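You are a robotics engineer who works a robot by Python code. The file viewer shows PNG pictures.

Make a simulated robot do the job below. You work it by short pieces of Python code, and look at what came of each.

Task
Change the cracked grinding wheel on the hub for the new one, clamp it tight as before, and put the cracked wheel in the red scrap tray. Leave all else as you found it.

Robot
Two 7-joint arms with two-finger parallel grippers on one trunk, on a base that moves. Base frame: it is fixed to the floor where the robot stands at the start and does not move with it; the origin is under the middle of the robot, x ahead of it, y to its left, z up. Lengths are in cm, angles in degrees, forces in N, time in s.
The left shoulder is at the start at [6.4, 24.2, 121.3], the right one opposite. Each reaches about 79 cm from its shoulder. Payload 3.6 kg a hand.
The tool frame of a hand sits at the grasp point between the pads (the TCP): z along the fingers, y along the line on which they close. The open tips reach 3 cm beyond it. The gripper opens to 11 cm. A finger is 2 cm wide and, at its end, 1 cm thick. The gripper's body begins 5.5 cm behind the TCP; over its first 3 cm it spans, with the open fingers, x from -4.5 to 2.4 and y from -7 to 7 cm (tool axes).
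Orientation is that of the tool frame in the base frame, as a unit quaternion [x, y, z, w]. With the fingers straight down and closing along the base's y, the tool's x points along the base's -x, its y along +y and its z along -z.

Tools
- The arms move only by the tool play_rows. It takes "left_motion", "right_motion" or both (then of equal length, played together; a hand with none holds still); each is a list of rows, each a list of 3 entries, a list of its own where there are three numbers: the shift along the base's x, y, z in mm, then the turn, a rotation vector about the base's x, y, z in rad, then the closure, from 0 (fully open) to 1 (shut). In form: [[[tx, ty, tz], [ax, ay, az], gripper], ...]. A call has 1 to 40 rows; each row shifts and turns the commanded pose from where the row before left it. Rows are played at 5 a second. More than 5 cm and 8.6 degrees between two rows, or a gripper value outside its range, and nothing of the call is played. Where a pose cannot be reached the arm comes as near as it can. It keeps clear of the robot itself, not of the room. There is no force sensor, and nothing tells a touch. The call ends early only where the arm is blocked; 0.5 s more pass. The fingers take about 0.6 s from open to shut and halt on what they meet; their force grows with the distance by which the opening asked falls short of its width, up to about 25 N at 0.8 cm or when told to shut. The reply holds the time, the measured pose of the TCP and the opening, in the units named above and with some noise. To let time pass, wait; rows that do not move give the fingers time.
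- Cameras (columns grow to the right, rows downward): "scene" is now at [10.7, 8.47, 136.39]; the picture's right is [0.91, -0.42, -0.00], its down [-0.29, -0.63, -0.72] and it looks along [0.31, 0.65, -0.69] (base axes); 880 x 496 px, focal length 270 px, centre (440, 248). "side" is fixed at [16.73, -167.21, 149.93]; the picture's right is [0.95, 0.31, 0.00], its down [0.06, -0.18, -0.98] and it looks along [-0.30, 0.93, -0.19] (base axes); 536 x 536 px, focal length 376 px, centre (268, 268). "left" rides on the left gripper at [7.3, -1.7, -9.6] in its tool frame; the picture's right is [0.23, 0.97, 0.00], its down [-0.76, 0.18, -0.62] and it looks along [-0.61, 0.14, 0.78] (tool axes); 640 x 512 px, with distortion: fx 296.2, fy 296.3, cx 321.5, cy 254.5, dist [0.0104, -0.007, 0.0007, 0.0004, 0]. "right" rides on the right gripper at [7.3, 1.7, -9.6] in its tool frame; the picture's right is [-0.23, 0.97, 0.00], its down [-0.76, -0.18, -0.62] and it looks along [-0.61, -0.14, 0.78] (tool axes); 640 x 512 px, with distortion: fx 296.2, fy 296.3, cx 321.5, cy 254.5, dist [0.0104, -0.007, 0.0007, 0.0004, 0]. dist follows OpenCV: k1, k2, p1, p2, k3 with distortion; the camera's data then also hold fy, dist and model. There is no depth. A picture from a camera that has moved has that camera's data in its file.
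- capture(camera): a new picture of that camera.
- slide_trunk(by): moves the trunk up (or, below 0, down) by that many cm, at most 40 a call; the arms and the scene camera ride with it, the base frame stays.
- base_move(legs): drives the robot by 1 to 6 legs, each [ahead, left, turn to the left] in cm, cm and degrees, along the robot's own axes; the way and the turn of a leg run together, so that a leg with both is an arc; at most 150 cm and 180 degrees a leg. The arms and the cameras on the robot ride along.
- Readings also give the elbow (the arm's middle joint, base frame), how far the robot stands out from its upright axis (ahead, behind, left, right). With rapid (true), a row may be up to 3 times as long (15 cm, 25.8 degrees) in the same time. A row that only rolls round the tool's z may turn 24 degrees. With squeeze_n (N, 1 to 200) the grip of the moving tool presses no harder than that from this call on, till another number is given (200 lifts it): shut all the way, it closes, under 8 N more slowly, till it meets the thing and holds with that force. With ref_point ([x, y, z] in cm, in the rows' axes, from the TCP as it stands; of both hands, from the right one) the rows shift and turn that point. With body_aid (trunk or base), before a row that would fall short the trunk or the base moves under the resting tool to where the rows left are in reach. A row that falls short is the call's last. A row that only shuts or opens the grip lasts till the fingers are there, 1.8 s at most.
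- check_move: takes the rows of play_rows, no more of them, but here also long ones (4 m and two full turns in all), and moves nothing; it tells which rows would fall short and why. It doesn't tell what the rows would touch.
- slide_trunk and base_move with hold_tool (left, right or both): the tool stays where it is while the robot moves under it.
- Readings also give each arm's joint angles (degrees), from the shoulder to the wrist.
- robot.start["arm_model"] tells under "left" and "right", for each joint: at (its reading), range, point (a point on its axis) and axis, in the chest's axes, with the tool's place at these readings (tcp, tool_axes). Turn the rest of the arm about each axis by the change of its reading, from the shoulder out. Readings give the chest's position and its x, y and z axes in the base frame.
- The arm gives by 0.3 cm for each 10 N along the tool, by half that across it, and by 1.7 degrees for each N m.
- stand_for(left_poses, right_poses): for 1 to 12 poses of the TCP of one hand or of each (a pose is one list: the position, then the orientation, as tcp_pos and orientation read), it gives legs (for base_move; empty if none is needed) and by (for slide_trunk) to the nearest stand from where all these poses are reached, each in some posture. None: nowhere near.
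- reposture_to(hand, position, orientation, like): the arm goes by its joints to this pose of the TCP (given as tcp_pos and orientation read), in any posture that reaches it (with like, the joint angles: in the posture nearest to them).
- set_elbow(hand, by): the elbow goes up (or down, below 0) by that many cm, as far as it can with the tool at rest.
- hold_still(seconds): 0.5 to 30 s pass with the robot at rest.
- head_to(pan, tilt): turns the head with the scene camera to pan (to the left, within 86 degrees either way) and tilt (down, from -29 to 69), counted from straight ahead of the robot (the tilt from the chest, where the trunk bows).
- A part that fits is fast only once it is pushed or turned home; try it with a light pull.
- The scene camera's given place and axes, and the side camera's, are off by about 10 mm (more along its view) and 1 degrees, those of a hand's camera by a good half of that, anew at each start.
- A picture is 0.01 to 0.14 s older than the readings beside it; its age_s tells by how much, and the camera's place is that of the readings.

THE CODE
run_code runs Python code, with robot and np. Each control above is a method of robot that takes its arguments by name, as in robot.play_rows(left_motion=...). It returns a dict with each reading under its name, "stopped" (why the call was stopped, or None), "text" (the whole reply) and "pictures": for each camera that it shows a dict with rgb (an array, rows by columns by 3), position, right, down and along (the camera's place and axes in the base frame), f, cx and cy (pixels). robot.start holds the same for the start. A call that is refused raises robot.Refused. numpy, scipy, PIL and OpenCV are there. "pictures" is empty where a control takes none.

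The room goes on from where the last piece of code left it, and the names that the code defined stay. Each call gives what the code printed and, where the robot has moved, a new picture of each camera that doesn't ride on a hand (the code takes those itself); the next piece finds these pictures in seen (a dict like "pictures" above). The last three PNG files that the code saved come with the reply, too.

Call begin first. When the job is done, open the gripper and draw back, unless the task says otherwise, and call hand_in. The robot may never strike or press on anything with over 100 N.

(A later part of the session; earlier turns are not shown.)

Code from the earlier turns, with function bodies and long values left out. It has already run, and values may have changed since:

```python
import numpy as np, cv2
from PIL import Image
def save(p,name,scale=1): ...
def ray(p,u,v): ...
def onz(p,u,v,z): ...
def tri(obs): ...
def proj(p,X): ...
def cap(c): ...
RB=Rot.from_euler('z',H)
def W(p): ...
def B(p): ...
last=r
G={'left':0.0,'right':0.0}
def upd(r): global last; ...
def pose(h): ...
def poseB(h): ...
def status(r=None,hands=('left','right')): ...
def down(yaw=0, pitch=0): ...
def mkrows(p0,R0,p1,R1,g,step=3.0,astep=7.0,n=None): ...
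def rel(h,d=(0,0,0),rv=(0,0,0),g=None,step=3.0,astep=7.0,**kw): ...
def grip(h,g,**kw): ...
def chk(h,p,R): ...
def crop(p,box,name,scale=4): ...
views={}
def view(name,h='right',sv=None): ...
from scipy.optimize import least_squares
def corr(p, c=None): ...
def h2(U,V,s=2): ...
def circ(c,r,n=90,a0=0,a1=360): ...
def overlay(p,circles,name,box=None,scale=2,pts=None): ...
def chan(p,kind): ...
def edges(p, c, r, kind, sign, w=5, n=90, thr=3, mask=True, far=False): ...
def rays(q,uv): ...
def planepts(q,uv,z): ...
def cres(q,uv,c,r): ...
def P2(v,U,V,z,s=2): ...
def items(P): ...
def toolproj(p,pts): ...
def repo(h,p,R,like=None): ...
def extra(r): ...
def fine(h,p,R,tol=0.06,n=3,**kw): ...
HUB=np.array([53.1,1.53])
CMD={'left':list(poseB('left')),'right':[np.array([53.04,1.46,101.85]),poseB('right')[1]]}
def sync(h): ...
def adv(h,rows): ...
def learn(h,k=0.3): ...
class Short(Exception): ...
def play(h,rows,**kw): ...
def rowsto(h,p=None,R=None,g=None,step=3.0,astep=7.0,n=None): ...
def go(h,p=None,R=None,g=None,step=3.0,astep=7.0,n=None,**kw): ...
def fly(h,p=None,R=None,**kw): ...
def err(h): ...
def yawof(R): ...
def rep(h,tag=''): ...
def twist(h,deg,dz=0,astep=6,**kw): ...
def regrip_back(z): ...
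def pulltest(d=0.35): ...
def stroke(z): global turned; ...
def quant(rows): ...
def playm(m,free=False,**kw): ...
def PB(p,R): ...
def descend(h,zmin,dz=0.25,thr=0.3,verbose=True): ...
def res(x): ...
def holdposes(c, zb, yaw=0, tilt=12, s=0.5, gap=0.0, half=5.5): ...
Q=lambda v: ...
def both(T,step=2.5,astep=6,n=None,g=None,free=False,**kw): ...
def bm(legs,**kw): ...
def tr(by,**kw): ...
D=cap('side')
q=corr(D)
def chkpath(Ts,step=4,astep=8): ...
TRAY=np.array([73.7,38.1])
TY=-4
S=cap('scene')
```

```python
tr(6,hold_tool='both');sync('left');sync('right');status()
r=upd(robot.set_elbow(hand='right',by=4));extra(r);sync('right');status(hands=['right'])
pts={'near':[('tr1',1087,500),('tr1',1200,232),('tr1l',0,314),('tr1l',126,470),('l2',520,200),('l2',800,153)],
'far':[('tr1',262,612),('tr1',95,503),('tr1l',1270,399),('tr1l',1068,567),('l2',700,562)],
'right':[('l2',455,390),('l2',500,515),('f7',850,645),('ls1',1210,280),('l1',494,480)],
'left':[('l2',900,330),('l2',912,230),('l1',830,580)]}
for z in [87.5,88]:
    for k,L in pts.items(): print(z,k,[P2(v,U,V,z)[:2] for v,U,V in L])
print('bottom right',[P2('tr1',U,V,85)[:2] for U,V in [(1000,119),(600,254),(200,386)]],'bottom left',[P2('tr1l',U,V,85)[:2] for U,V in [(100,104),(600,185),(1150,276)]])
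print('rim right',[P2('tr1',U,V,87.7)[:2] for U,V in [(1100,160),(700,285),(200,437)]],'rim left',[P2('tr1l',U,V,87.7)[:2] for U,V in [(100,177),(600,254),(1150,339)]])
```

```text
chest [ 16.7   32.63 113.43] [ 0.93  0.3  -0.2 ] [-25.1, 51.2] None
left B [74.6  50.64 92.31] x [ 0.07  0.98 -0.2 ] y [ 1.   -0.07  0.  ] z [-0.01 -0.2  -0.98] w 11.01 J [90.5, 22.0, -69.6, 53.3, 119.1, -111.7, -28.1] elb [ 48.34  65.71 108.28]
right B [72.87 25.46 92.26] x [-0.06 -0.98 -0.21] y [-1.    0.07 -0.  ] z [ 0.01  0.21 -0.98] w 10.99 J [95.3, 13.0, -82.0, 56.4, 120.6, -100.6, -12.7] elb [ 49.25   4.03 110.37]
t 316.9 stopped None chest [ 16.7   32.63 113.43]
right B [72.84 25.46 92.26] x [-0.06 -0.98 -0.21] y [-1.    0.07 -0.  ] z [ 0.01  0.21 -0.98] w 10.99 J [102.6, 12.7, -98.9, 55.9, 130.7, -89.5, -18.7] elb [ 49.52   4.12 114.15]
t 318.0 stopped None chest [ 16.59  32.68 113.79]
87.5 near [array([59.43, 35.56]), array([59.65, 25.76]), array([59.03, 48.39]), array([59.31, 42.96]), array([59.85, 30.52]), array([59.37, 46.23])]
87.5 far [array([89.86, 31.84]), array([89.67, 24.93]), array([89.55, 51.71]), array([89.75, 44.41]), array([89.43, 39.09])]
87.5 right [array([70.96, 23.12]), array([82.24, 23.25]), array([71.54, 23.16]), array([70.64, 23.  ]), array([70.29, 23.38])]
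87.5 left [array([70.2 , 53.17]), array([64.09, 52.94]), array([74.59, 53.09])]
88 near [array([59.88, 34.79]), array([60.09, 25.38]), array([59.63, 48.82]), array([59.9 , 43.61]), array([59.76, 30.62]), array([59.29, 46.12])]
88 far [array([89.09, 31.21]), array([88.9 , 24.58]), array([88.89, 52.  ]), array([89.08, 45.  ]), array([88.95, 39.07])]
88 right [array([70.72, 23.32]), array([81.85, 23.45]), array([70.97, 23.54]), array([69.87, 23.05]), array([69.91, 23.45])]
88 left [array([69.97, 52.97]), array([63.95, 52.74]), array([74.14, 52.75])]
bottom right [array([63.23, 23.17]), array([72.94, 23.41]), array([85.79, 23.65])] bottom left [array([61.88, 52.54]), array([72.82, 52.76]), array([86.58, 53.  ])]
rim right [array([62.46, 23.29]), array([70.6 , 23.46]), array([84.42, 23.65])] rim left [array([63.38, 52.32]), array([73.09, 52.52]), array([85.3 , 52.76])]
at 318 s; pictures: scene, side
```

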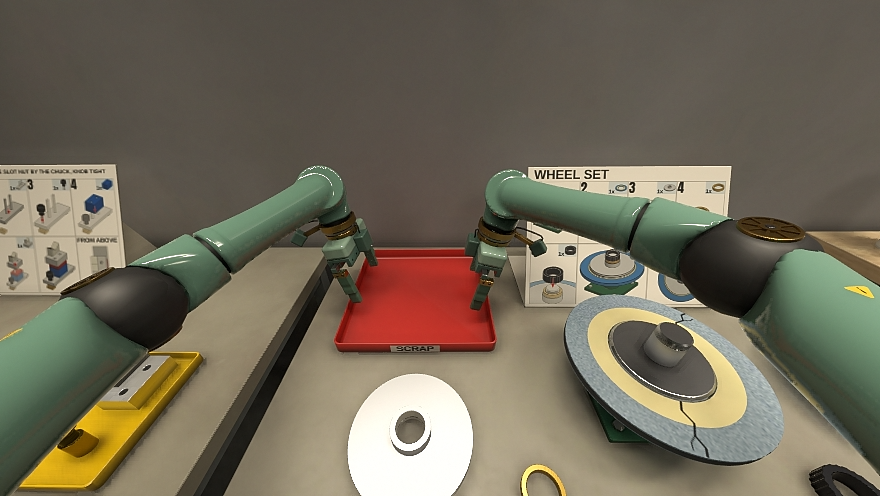

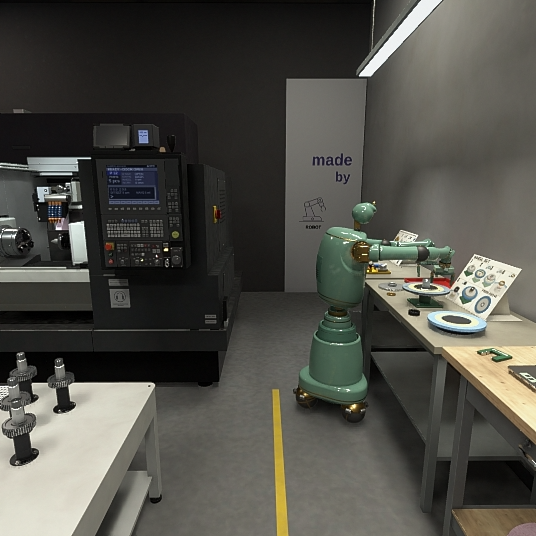

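```python
TRAY=np.array([73.6,38.08]);TY=-1.5
both(holdposes(TRAY,89,TY),step=1,free=True);status()
both(holdposes(TRAY,87,TY),step=0.5);status();print(err('left'),err('right'))
p=view('tr2','right',sv='a.png');p=view('tr2l','left',sv='b.png')
print(corr(views['tr2'])['position'])
S=cap('scene');crop(S,(290,140,590,380),'c.png',4)
```

```text
left B [73.97 50.79 91.16] x [ 0.03  0.98 -0.21] y [ 1.   -0.03  0.  ] z [-0.   -0.21 -0.98] w 11.01 J [88.4, 23.6, -69.9, 56.6, 117.6, -109.2, -25.8] elb [ 47.85  66.71 107.81]
right B [73.36 25.59 91.2 ] x [-0.04 -0.98 -0.21] y [-1.    0.04  0.  ] z [ 0.01  0.21 -0.98] w 10.99 J [100.9, 11.2, -98.1, 52.3, 130.3, -89.9, -22.3] elb [ 49.35   5.19 112.75]
t 318.9 stopped None chest [ 16.59  32.67 113.79]
left B [74.   50.7  89.13] x [ 0.03  0.98 -0.21] y [ 1.   -0.03  0.  ] z [-0.   -0.21 -0.98] w 11.01 J [86.5, 23.1, -69.7, 55.5, 115.3, -106.9, -28.0] elb [ 47.58  66.52 106.82]
right B [73.28 25.52 89.27] x [-0.03 -0.98 -0.2 ] y [-1.    0.03  0.  ] z [ 0.    0.2  -0.98] w 10.99 J [98.9, 11.2, -97.9, 52.0, 128.5, -88.3, -23.9] elb [ 49.6    4.99 111.79]
t 320.1 stopped None chest [ 16.59  32.7  113.79]
(array([ 0.07,  0.02, -0.12]), array([ 0.02, -0.07, -0.23])) (array([0.01, 0.04, 0.01]), array([-0.19,  0.12, -0.03]))
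[71.25 16.01 97.11]
at 321 s; pictures: scene, side, a.png, b.png, c.png
```

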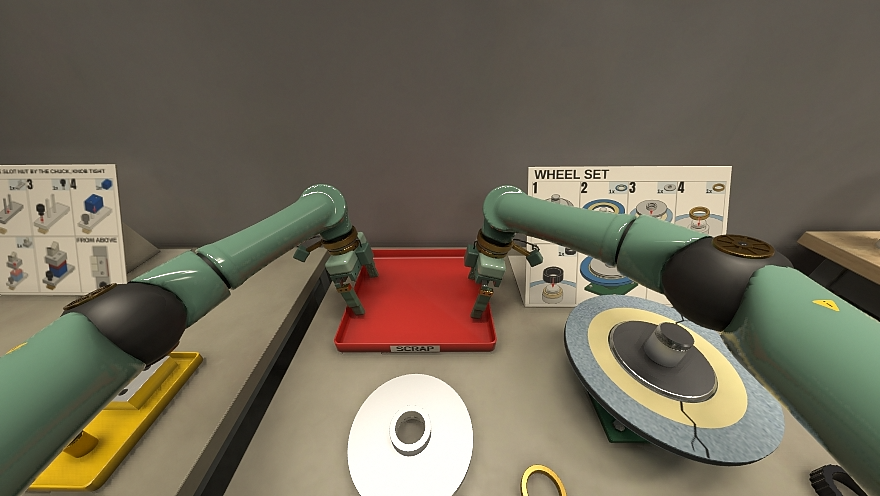

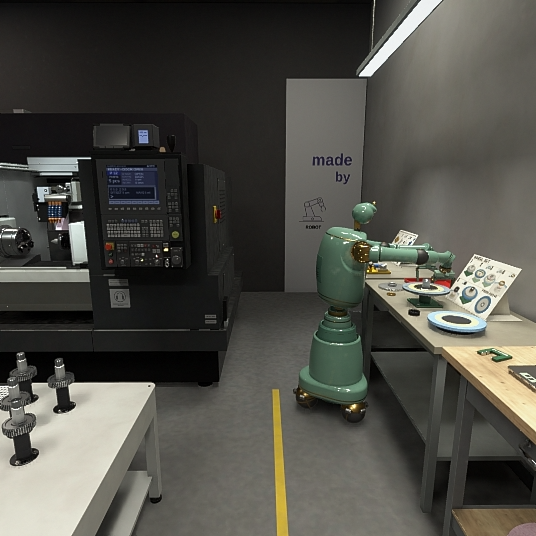

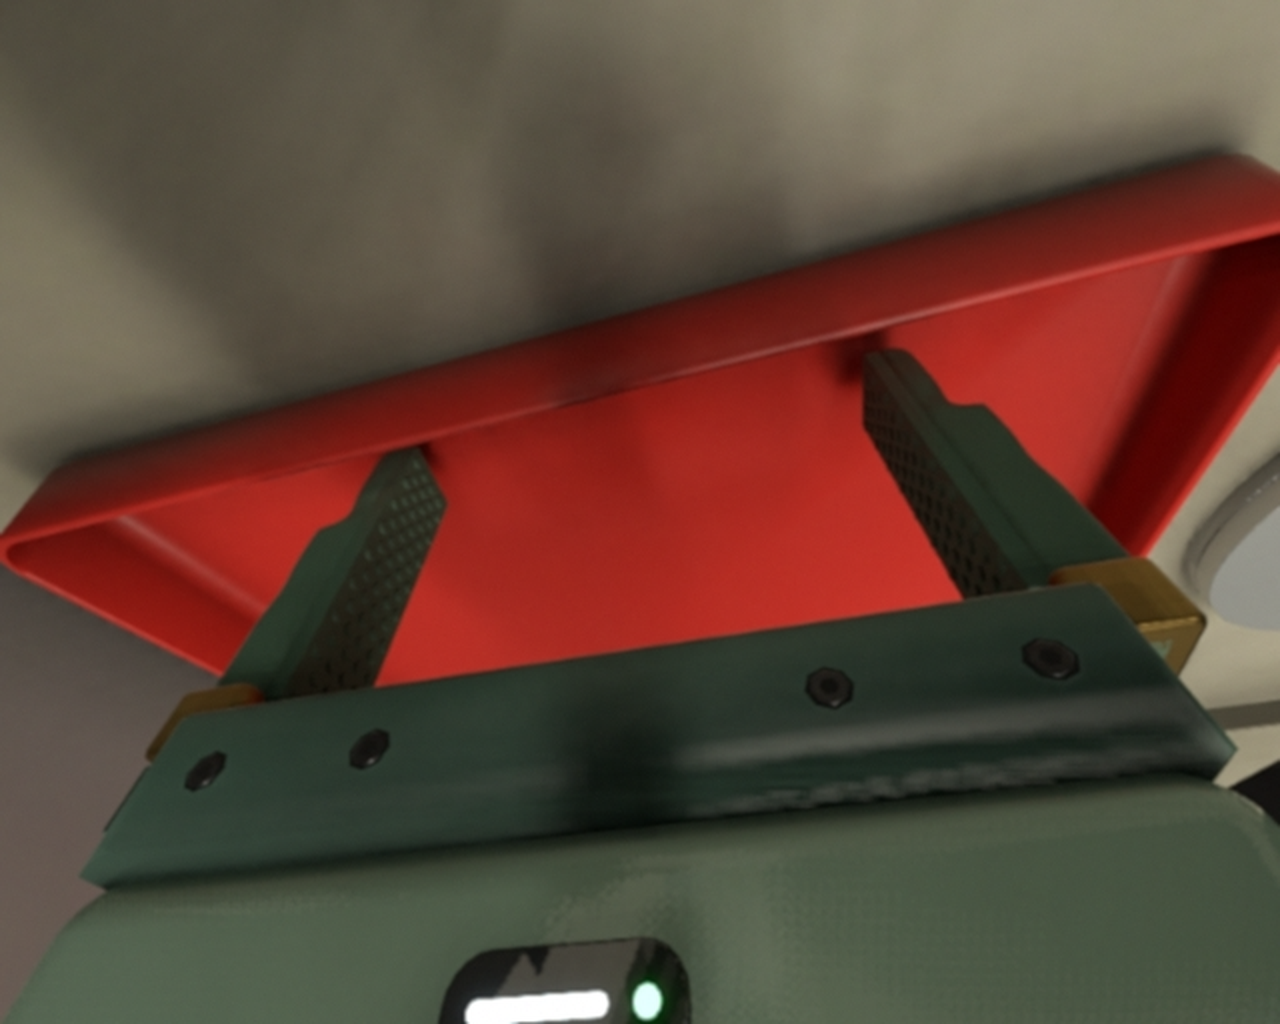

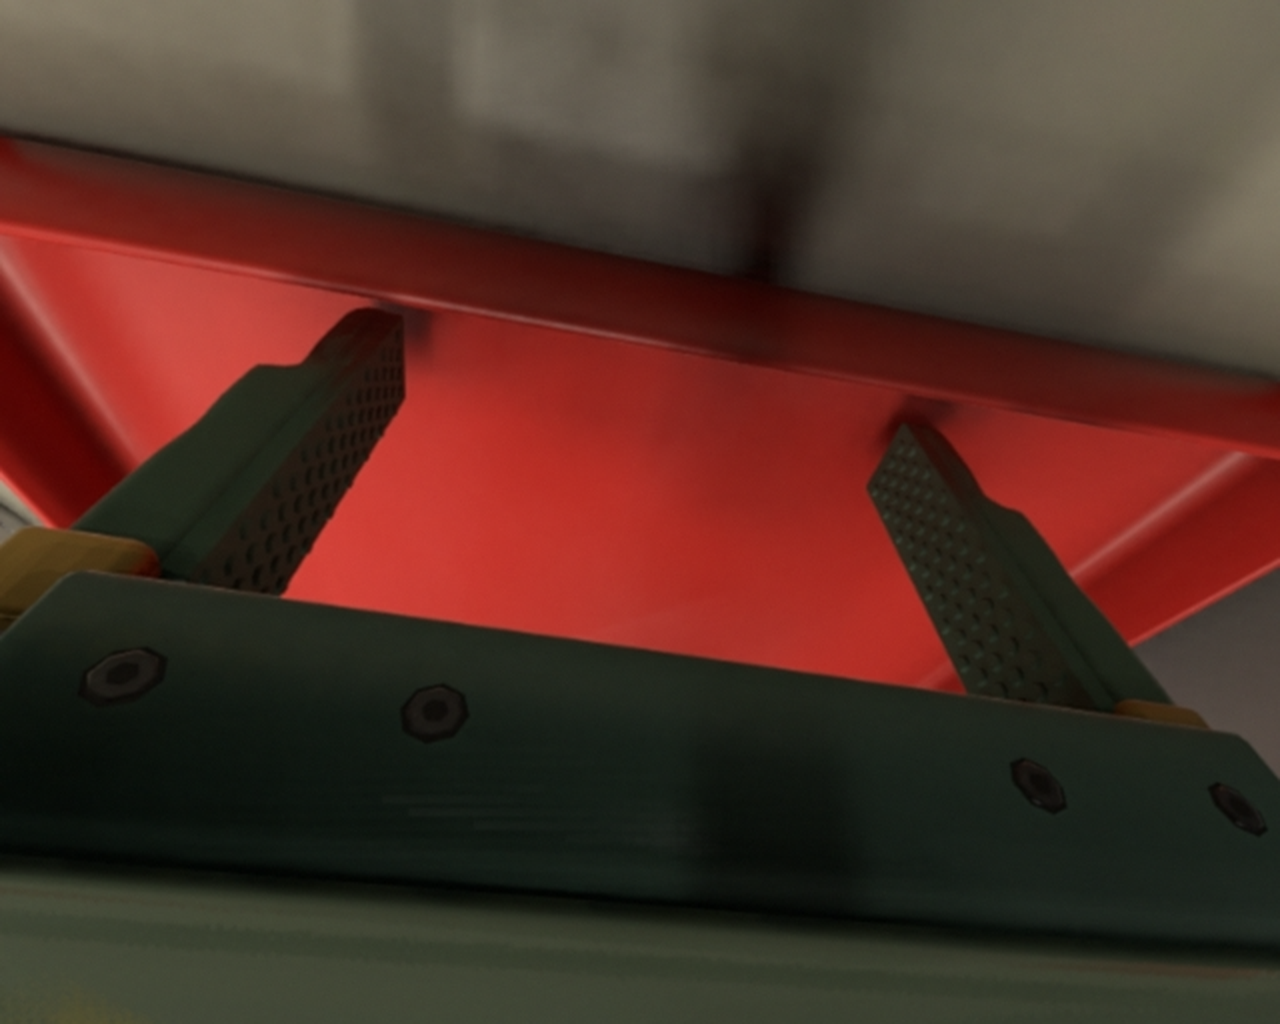

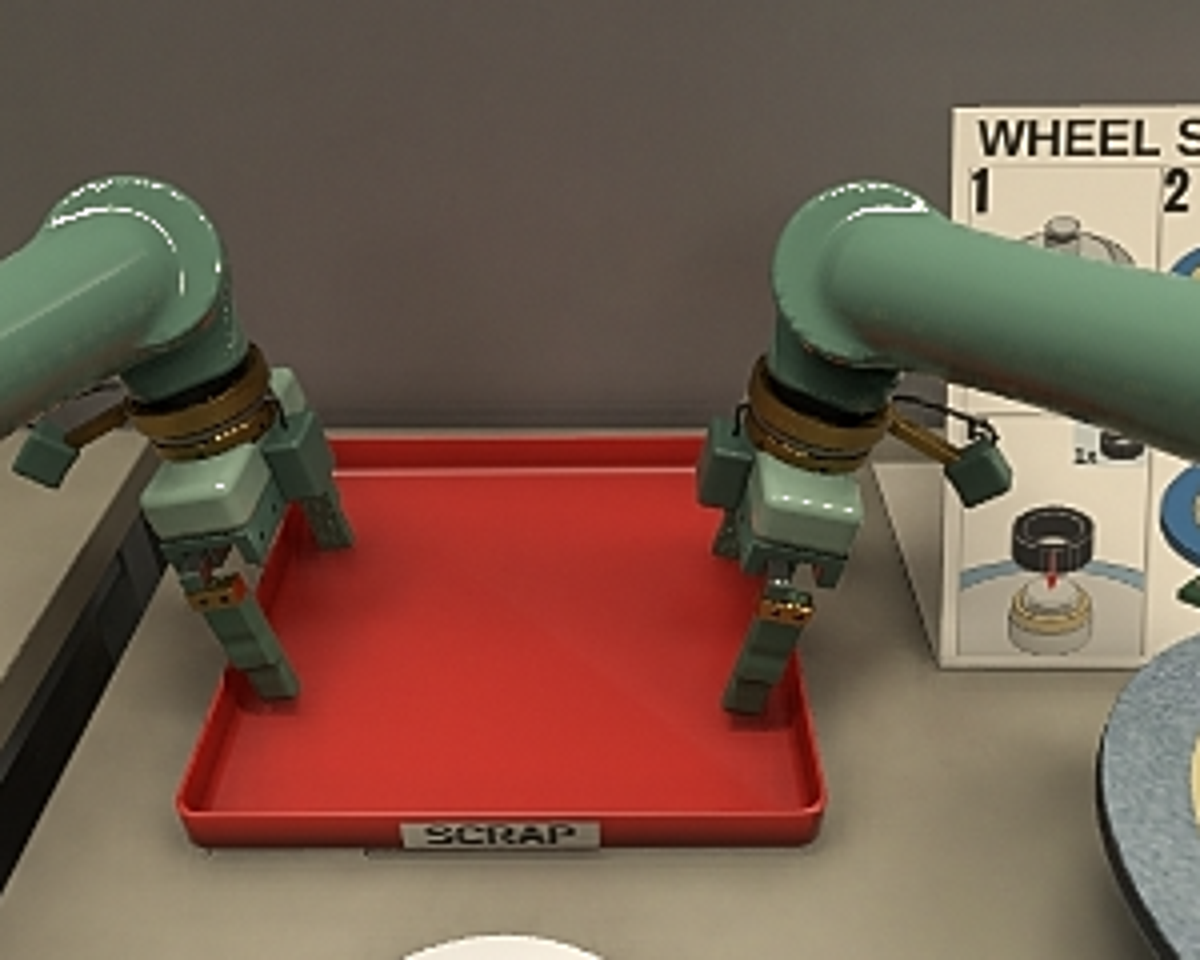

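```python
both(holdposes(TRAY,93,TY),step=1.5,free=True)
both(holdposes([58,38],103,0),free=True)
both(holdposes([53.1,20],103,0),free=True);status()
both(holdposes(HUB,103,0,gap=0.8),free=True);status()
def fitwheel(vlist,c0,w=5,use=('w','b'),R=None,fixz=False,verbose=True):
    c=np.array(c0,float);R=R or {'w':12.41,'b':9.29,'i':6.46}
    sp={'w':('br',-1,True),'b':('yb',-1,False),'i':('yb',1,False)}
    for ww in [w,2.5]:
        E=[(v,k,edges(views[v],c,R[k],sp[k][0],sp[k][1],w=ww,far=sp[k][2],thr=4,n=120)) for v in vlist for k in use]
        E=[e for e in E if len(e[2])>3];Q={v:corr(views[v]) for v in vlist}
        f=lambda x:np.concatenate([cres(Q[v],e,np.array([x[0],x[1],c0[2] if fixz else x[2]]),R[k]) for v,k,e in E]+[[(x[2]-c0[2])*.01]])
        s=least_squares(f,c,loss='soft_l1',f_scale=0.7);c=s.x
    if verbose: print(vlist,c,'rms %.2f'%np.sqrt(np.mean(s.fun**2)),len(s.fun))
    return c
view('h1r','right',sv='a.png');view('h1l','left',sv='b.png')
for vl in [['h1r'],['h1l'],['h1r','h1l']]: fitwheel(vl,[*HUB,94.65],use=('b',))
```

```text
left B [ 53.15  32.5  105.08] x [-0.    0.98 -0.21] y [ 1.   -0.   -0.01] z [-0.01 -0.21 -0.98] w 11.01 J [107.2, 19.6, -79.1, 104.5, 134.6, -107.9, 31.2] elb [ 48.68  64.71 117.69]
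right B [ 53.11   7.69 105.08] x [-0.   -0.98 -0.21] y [-1.  0. -0.] z [ 0.    0.21 -0.98] w 10.99 J [124.8, 62.5, -99.7, 116.8, 144.4, -103.3, -3.6] elb [ 33.81 -17.91 120.02]
t 326.5 stopped None chest [ 16.37  32.76 114.3 ]
left B [ 53.12  15.06 105.22] x [-0.    0.98 -0.21] y [1. 0. 0.] z [ 0.   -0.21 -0.98] w 11.01 J [109.8, -12.8, -81.1, 70.9, 130.3, -105.8, 28.7] elb [ 47.73  47.01 118.94]
right B [ 52.99 -12.   105.22] x [-0.   -0.98 -0.21] y [-1.  0. -0.] z [ 0.    0.21 -0.98] w 10.99 J [123.4, 80.8, -97.2, 98.7, 151.2, -124.6, -25.6] elb [ 25.91 -21.82 116.6 ]
t 328.7 stopped None chest [ 16.33  32.74 114.31]
['h1r'] [53.1   1.68 94.42] rms 0.10 100
['h1l'] [53.03  1.4  94.42] rms 0.31 101
['h1r', 'h1l'] [53.03  1.52 94.54] rms 0.63 199
at 330 s; pictures: scene, side, a.png, b.png
```

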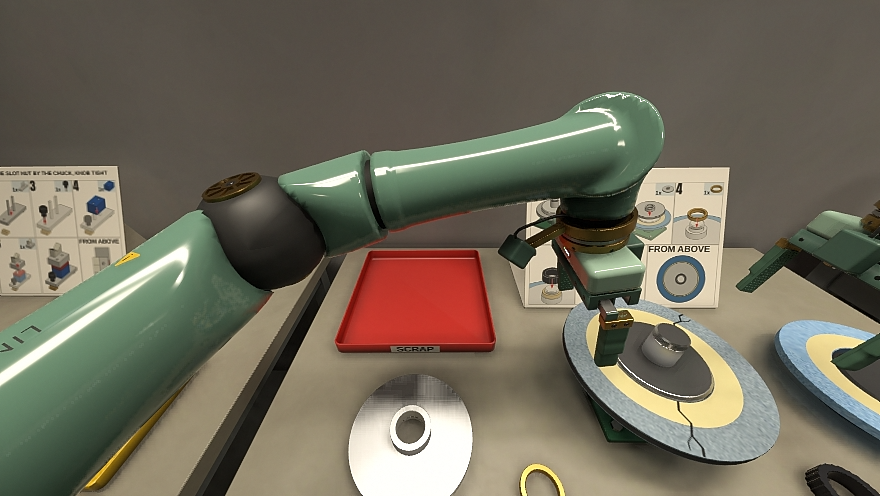

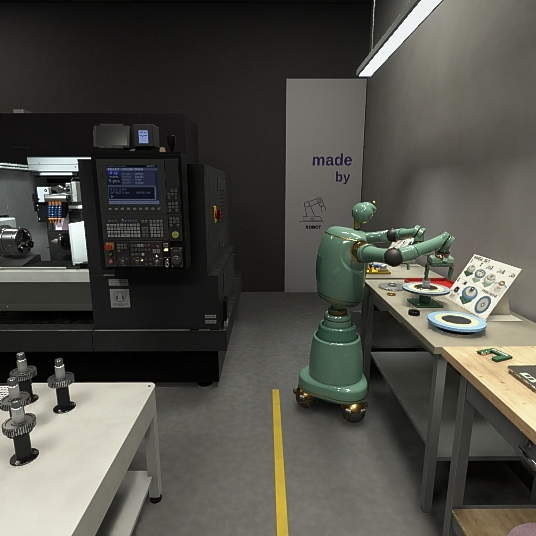

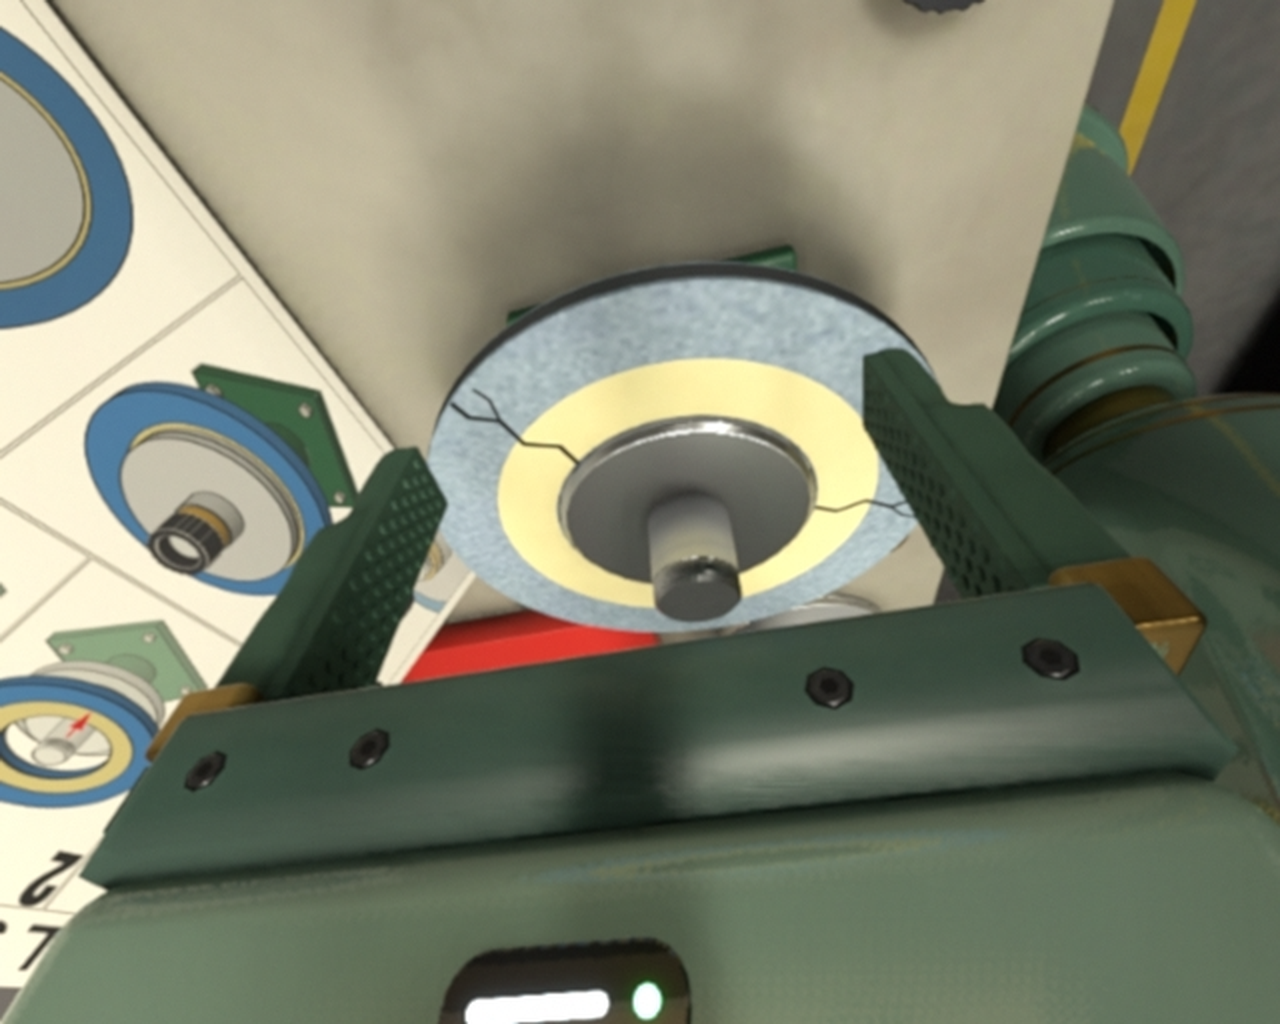

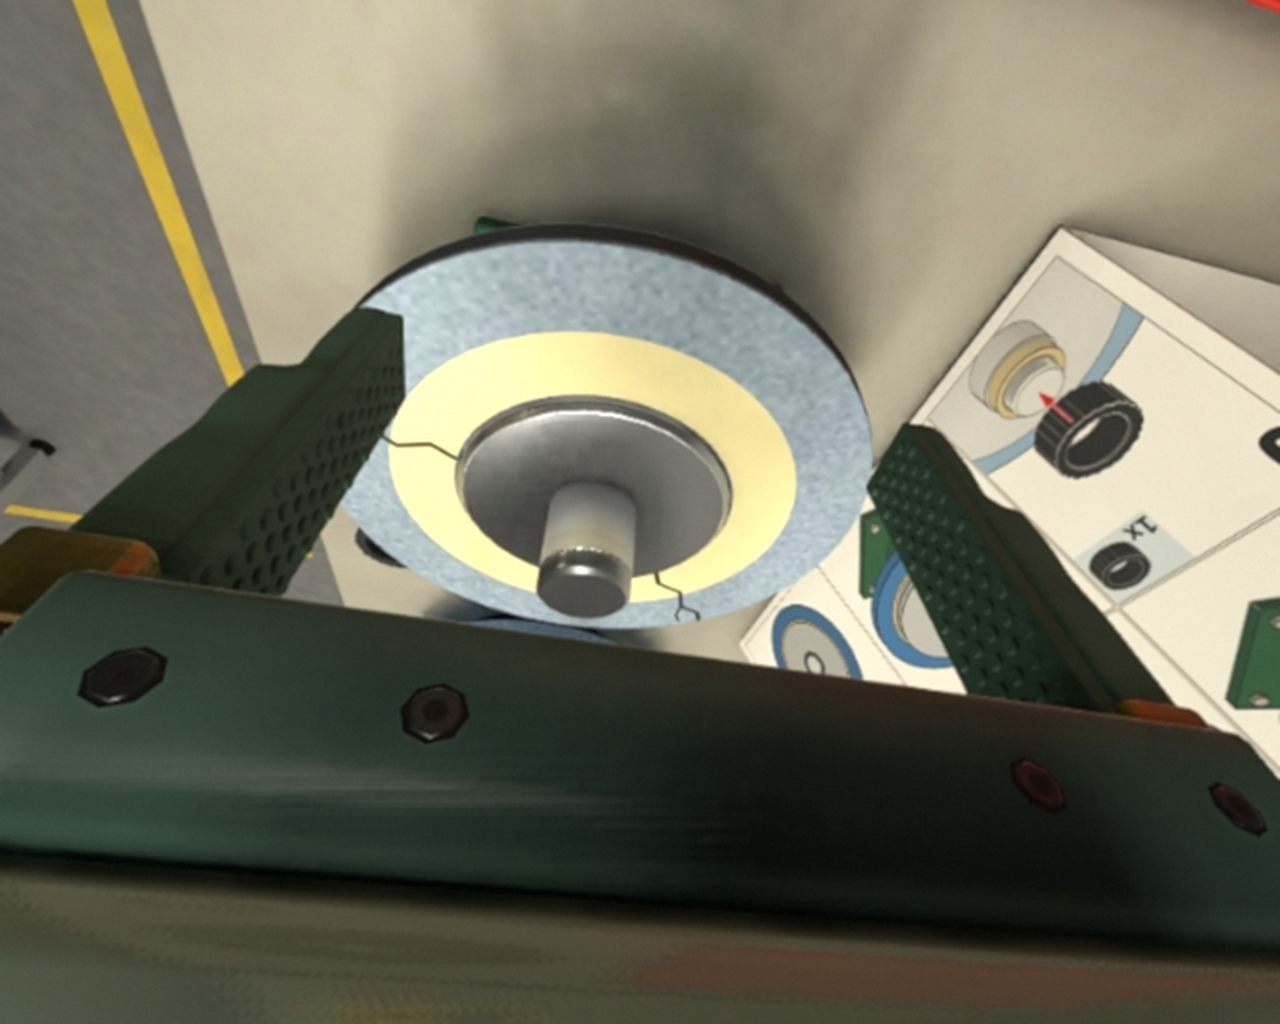

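```python
SS=0.7
def hp(c,zb,yaw=0,gap=0.0): return holdposes(c,zb,yaw,12,SS,gap)
def pair(tag=''):
    l,Rl=poseB('left');r_,Rr=poseB('right');el,al=err('left');er,ar=err('right')
    print(tag,'mid',(l+r_)/2,'sep %.2f'%np.linalg.norm((l-r_)[:2]),'dz %.2f'%(l[2]-r_[2]),'eL',el,al,'eR',er,ar,'w',last['left_grip_width'],last['right_grip_width'],'elbz %.0f %.0f'%(last['left_elbow'][2],last['right_elbow'][2]))
both(hp(HUB,96,gap=0.9),step=1.5,free=True);pair()
both(hp(HUB,93.45,gap=0.8),step=0.8,free=True);pair()
for g in [0.4,0.2,0,-0.2,-0.4]:
    both(hp(HUB,93.45,gap=g),step=0.15);pair(g)
view('h2r','right',sv='a.png');view('h2l','left',sv='b.png')
S=cap('scene');crop(S,(520,240,880,496),'c.png',3.5)
```

```text
mid [53.28  1.66 98.11] sep 26.78 dz 0.05 eL [0.16 0.05 0.06] [ 0.01 -0.04  0.05] eR [0.08 0.14 0.03] [ 0.03 -0.   -0.07] w 11.01 10.99 elbz 114 115
 mid [53.11  1.43 95.55] sep 26.80 dz -0.22 eL [-0.03 -0.04 -0.05] [-0.01 -0.07  0.08] eR [ 0.04 -0.1   0.11] [ 0.06 -0.02 -0.05] w 11.01 10.99 elbz 112 115
0.4 mid [53.01  1.39 95.49] sep 26.13 dz -0.13 eL [-0.12 -0.03 -0.08] [-0.01 -0.07  0.08] eR [-0.07 -0.24  0.05] [ 0.06  0.   -0.2 ] w 11.01 10.99 elbz 113 115
0.2 mid [53.11  1.58 95.44] sep 25.54 dz -0.09 eL [-0.09  0.07 -0.11] [-0.01 -0.07  0.08] eR [ 0.12  0.04 -0.02] [ 0.06  0.   -0.2 ] w 11.01 10.99 elbz 113 115
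0 mid [53.06  1.6  95.58] sep 25.28 dz -0.06 eL [0.05 0.16 0.04] [ 0.14 -0.1   0.01] eR [-0.12 -0.    0.1 ] [-0.09 -0.02  0.21] w 11.01 10.99 elbz 113 115
-0.2 mid [53.07  1.53 95.52] sep 25.13 dz -0.15 eL [ 0.07  0.2  -0.06] [ 0.4  -0.09 -0.24] eR [-0.12 -0.22  0.09] [-0.36 -0.02 -0.14] w 11.01 10.99 elbz 113 115
-0.4 mid [53.09  1.49 95.53] sep 25.11 dz -0.15 eL [ 0.11  0.36 -0.05] [ 0.82 -0.08 -0.34] eR [-0.12 -0.44  0.1 ] [-0.67  0.02 -0.04] w 11.01 10.99 elbz 113 115
at 337 s; pictures: scene, side, a.png, b.png, c.png
```

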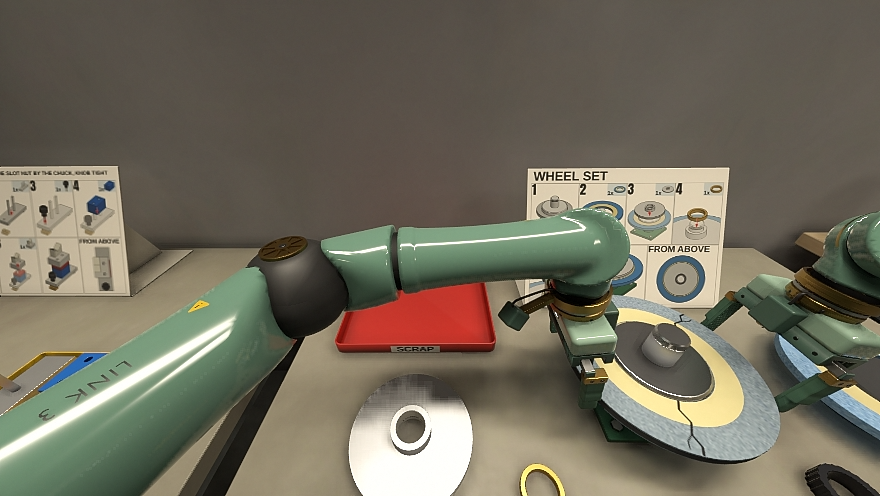

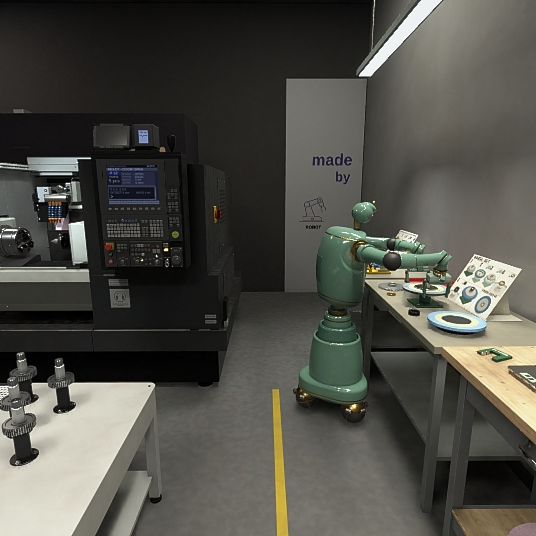

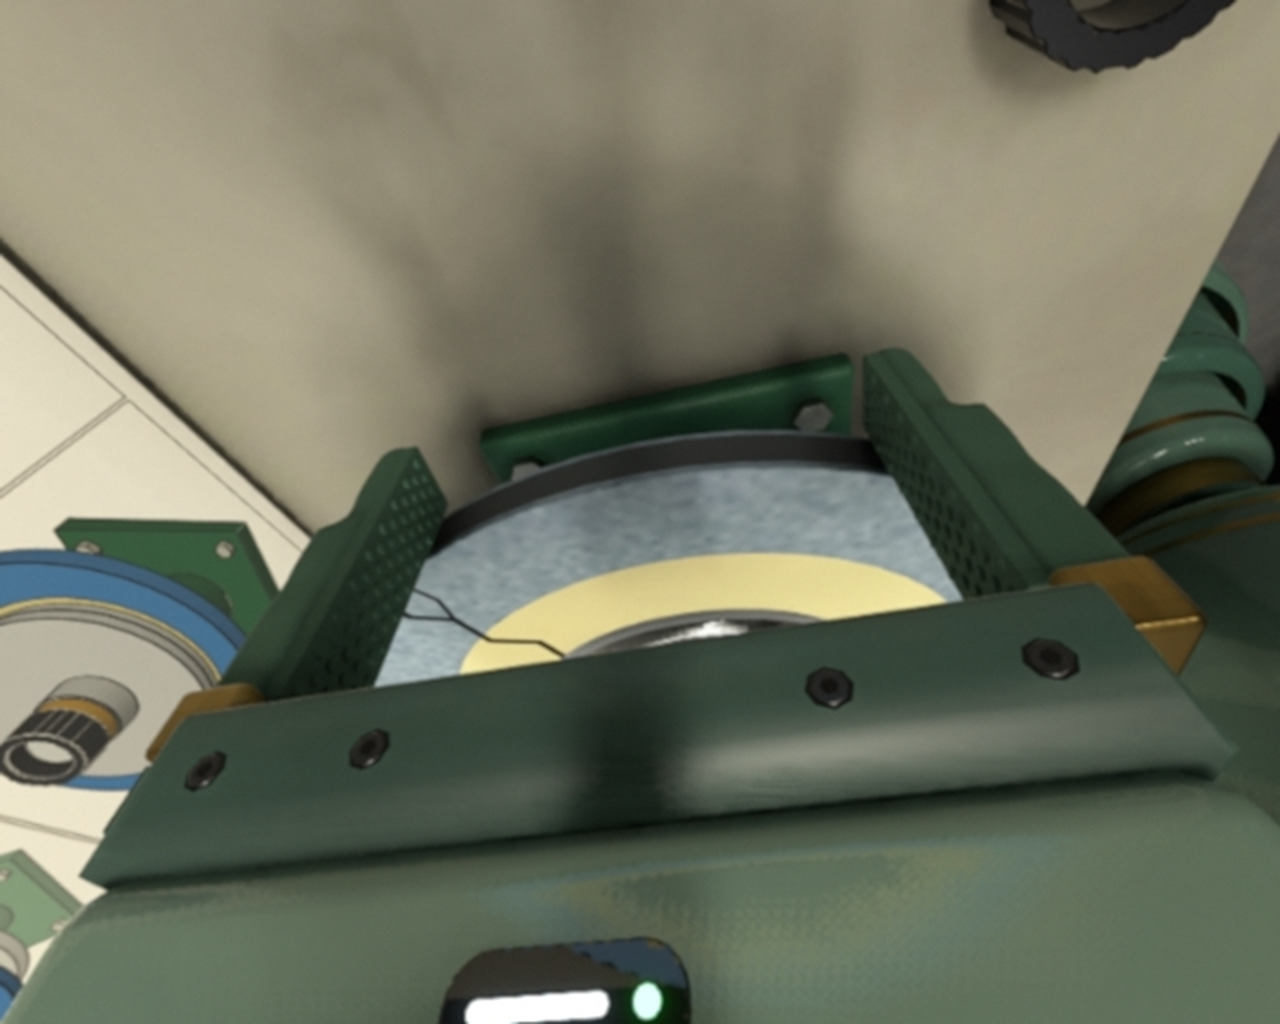

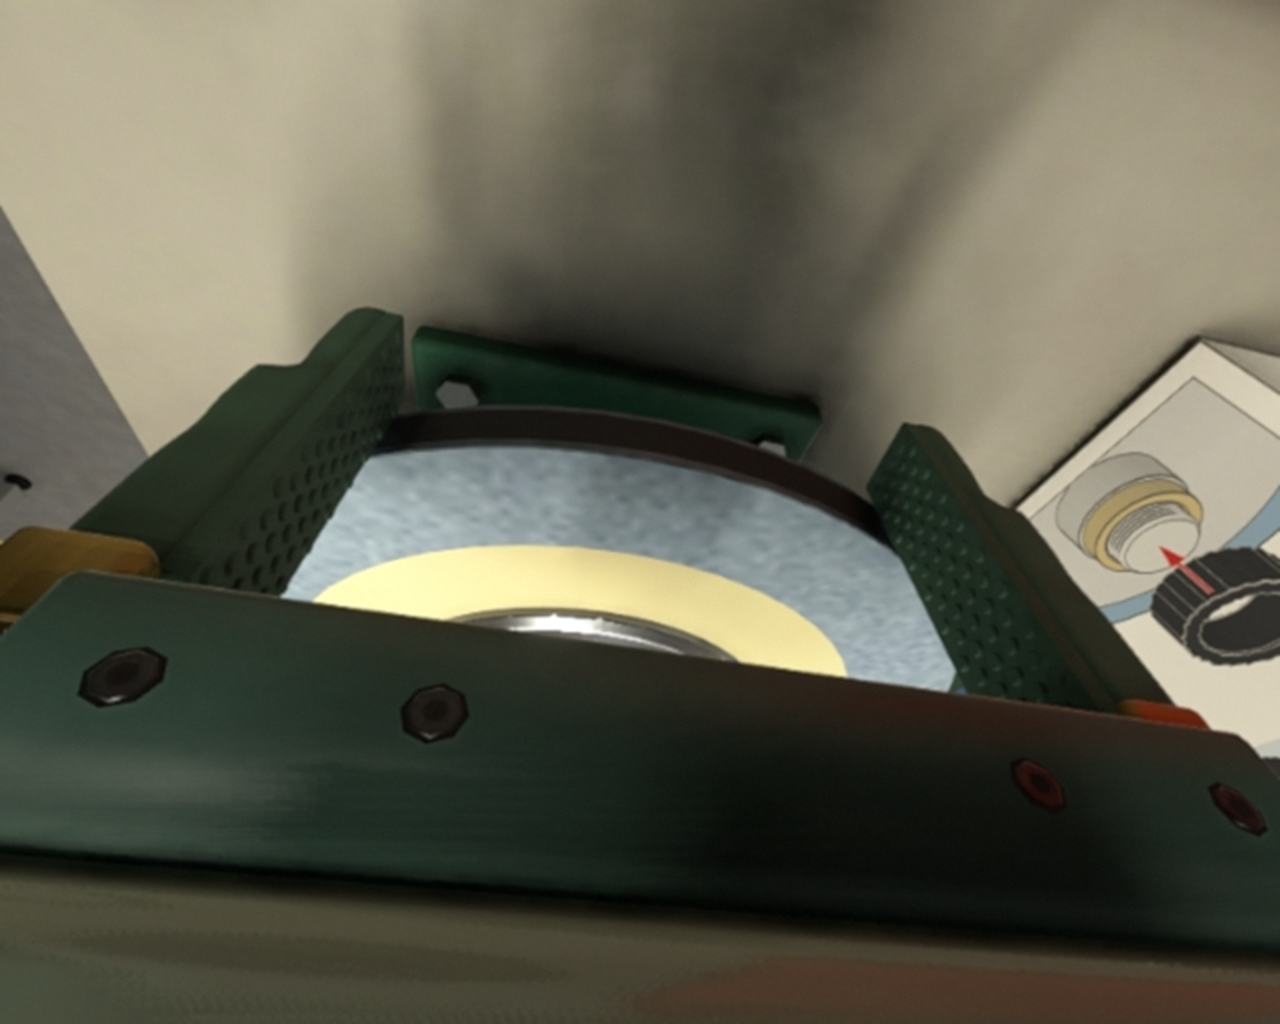

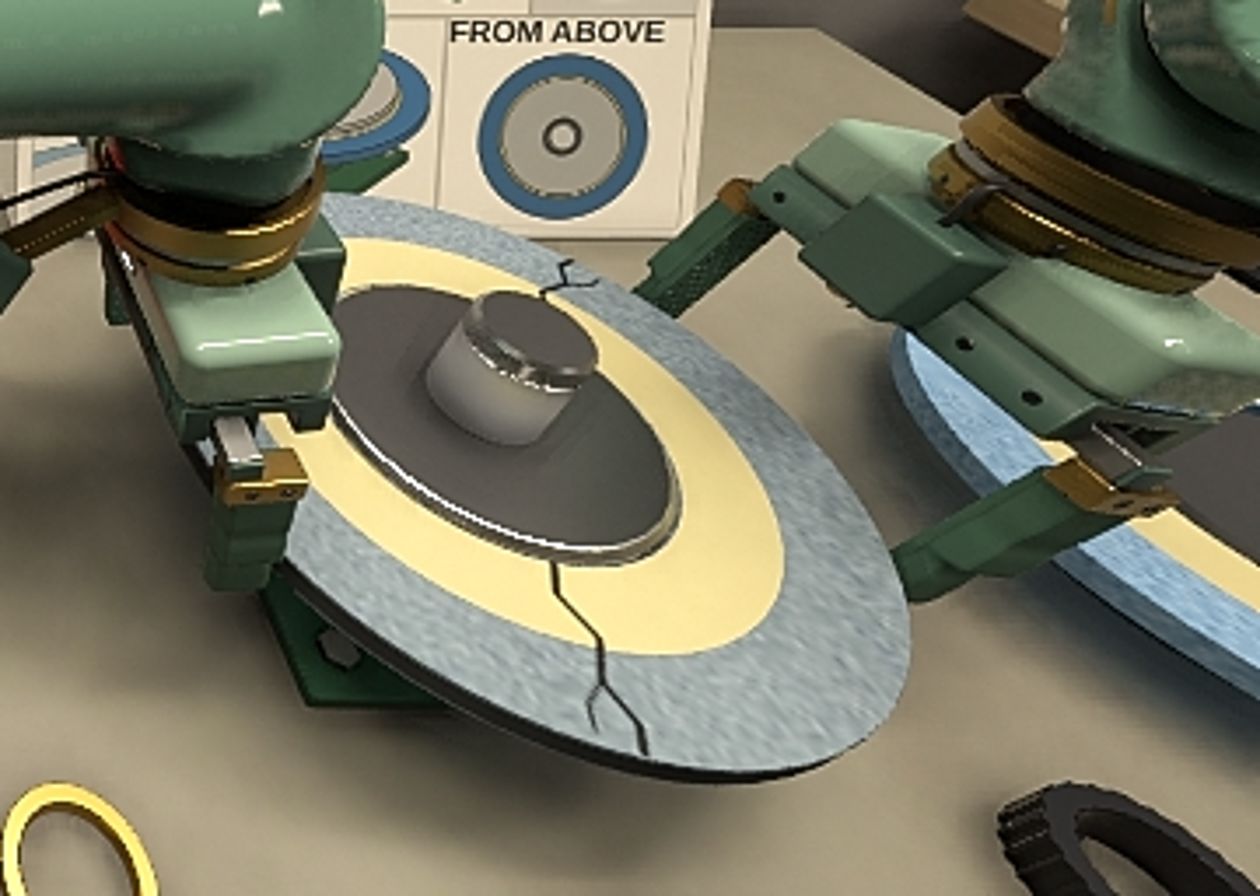

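```python
GAP=-0.6
both(hp(HUB,93.45,gap=GAP),step=0.1);pair(GAP)
view('h3r','right');view('h3l','left')
for z in [93.75,94.05,94.3]:
    both(hp(HUB,z,gap=GAP),step=0.1);pair(z)
view('h4r','right');view('h4l','left')
upd(robot.hold_still(seconds=6));pair('held')
view('h5r','right');view('h5l','left')
def strip(names,box,name,scale=3):
    ims=[np.array(Image.fromarray(views[n]['rgb']).crop(box).resize((int((box[2]-box[0])*scale),int((box[3]-box[1])*scale)),Image.BICUBIC)) for n in names]
    Image.fromarray(np.concatenate(ims,0)).save(name)
strip(['h3r','h4r','h5r'],(170,190,510,350),'a.png');strip(['h3l','h4l','h5l'],(150,180,490,340),'b.png')
```

```text
-0.6 mid [53.06  1.55 95.58] sep 25.18 dz -0.08 eL [0.03 0.65 0.03] [ 1.14 -0.13 -0.33] eR [-0.11 -0.62  0.11] [-1.09  0.02 -0.23] w 11.01 10.99 elbz 113 114
93.75 mid [53.07  1.54 95.59] sep 25.17 dz -0.08 eL [ 0.05  0.63 -0.26] [ 1.3  -0.15 -0.33] eR [-0.1  -0.62 -0.18] [-1.34 -0.05  0.02] w 11.01 10.99 elbz 113 115
94.05 mid [53.1   1.49 95.79] sep 25.22 dz -0.18 eL [ 0.05  0.61 -0.41] [ 1.46 -0.17 -0.26] eR [-0.05 -0.7  -0.23] [-1.34 -0.03 -0.14] w 11.01 10.99 elbz 113 115
94.3 mid [53.08  1.46 96.03] sep 25.10 dz -0.04 eL [ 0.04  0.53 -0.35] [ 1.56 -0.1  -0.27] eR [-0.07 -0.66 -0.31] [-1.18 -0.04 -0.3 ] w 11.01 10.99 elbz 113 114
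held mid [53.08  1.46 96.04] sep 25.11 dz -0.02 eL [ 0.04  0.53 -0.33] [ 1.46 -0.19 -0.42] eR [-0.09 -0.67 -0.31] [-1.18 -0.04 -0.3 ] w 11.01 10.99 elbz 113 114
at 350 s; pictures: scene, side, a.png, b.png
```

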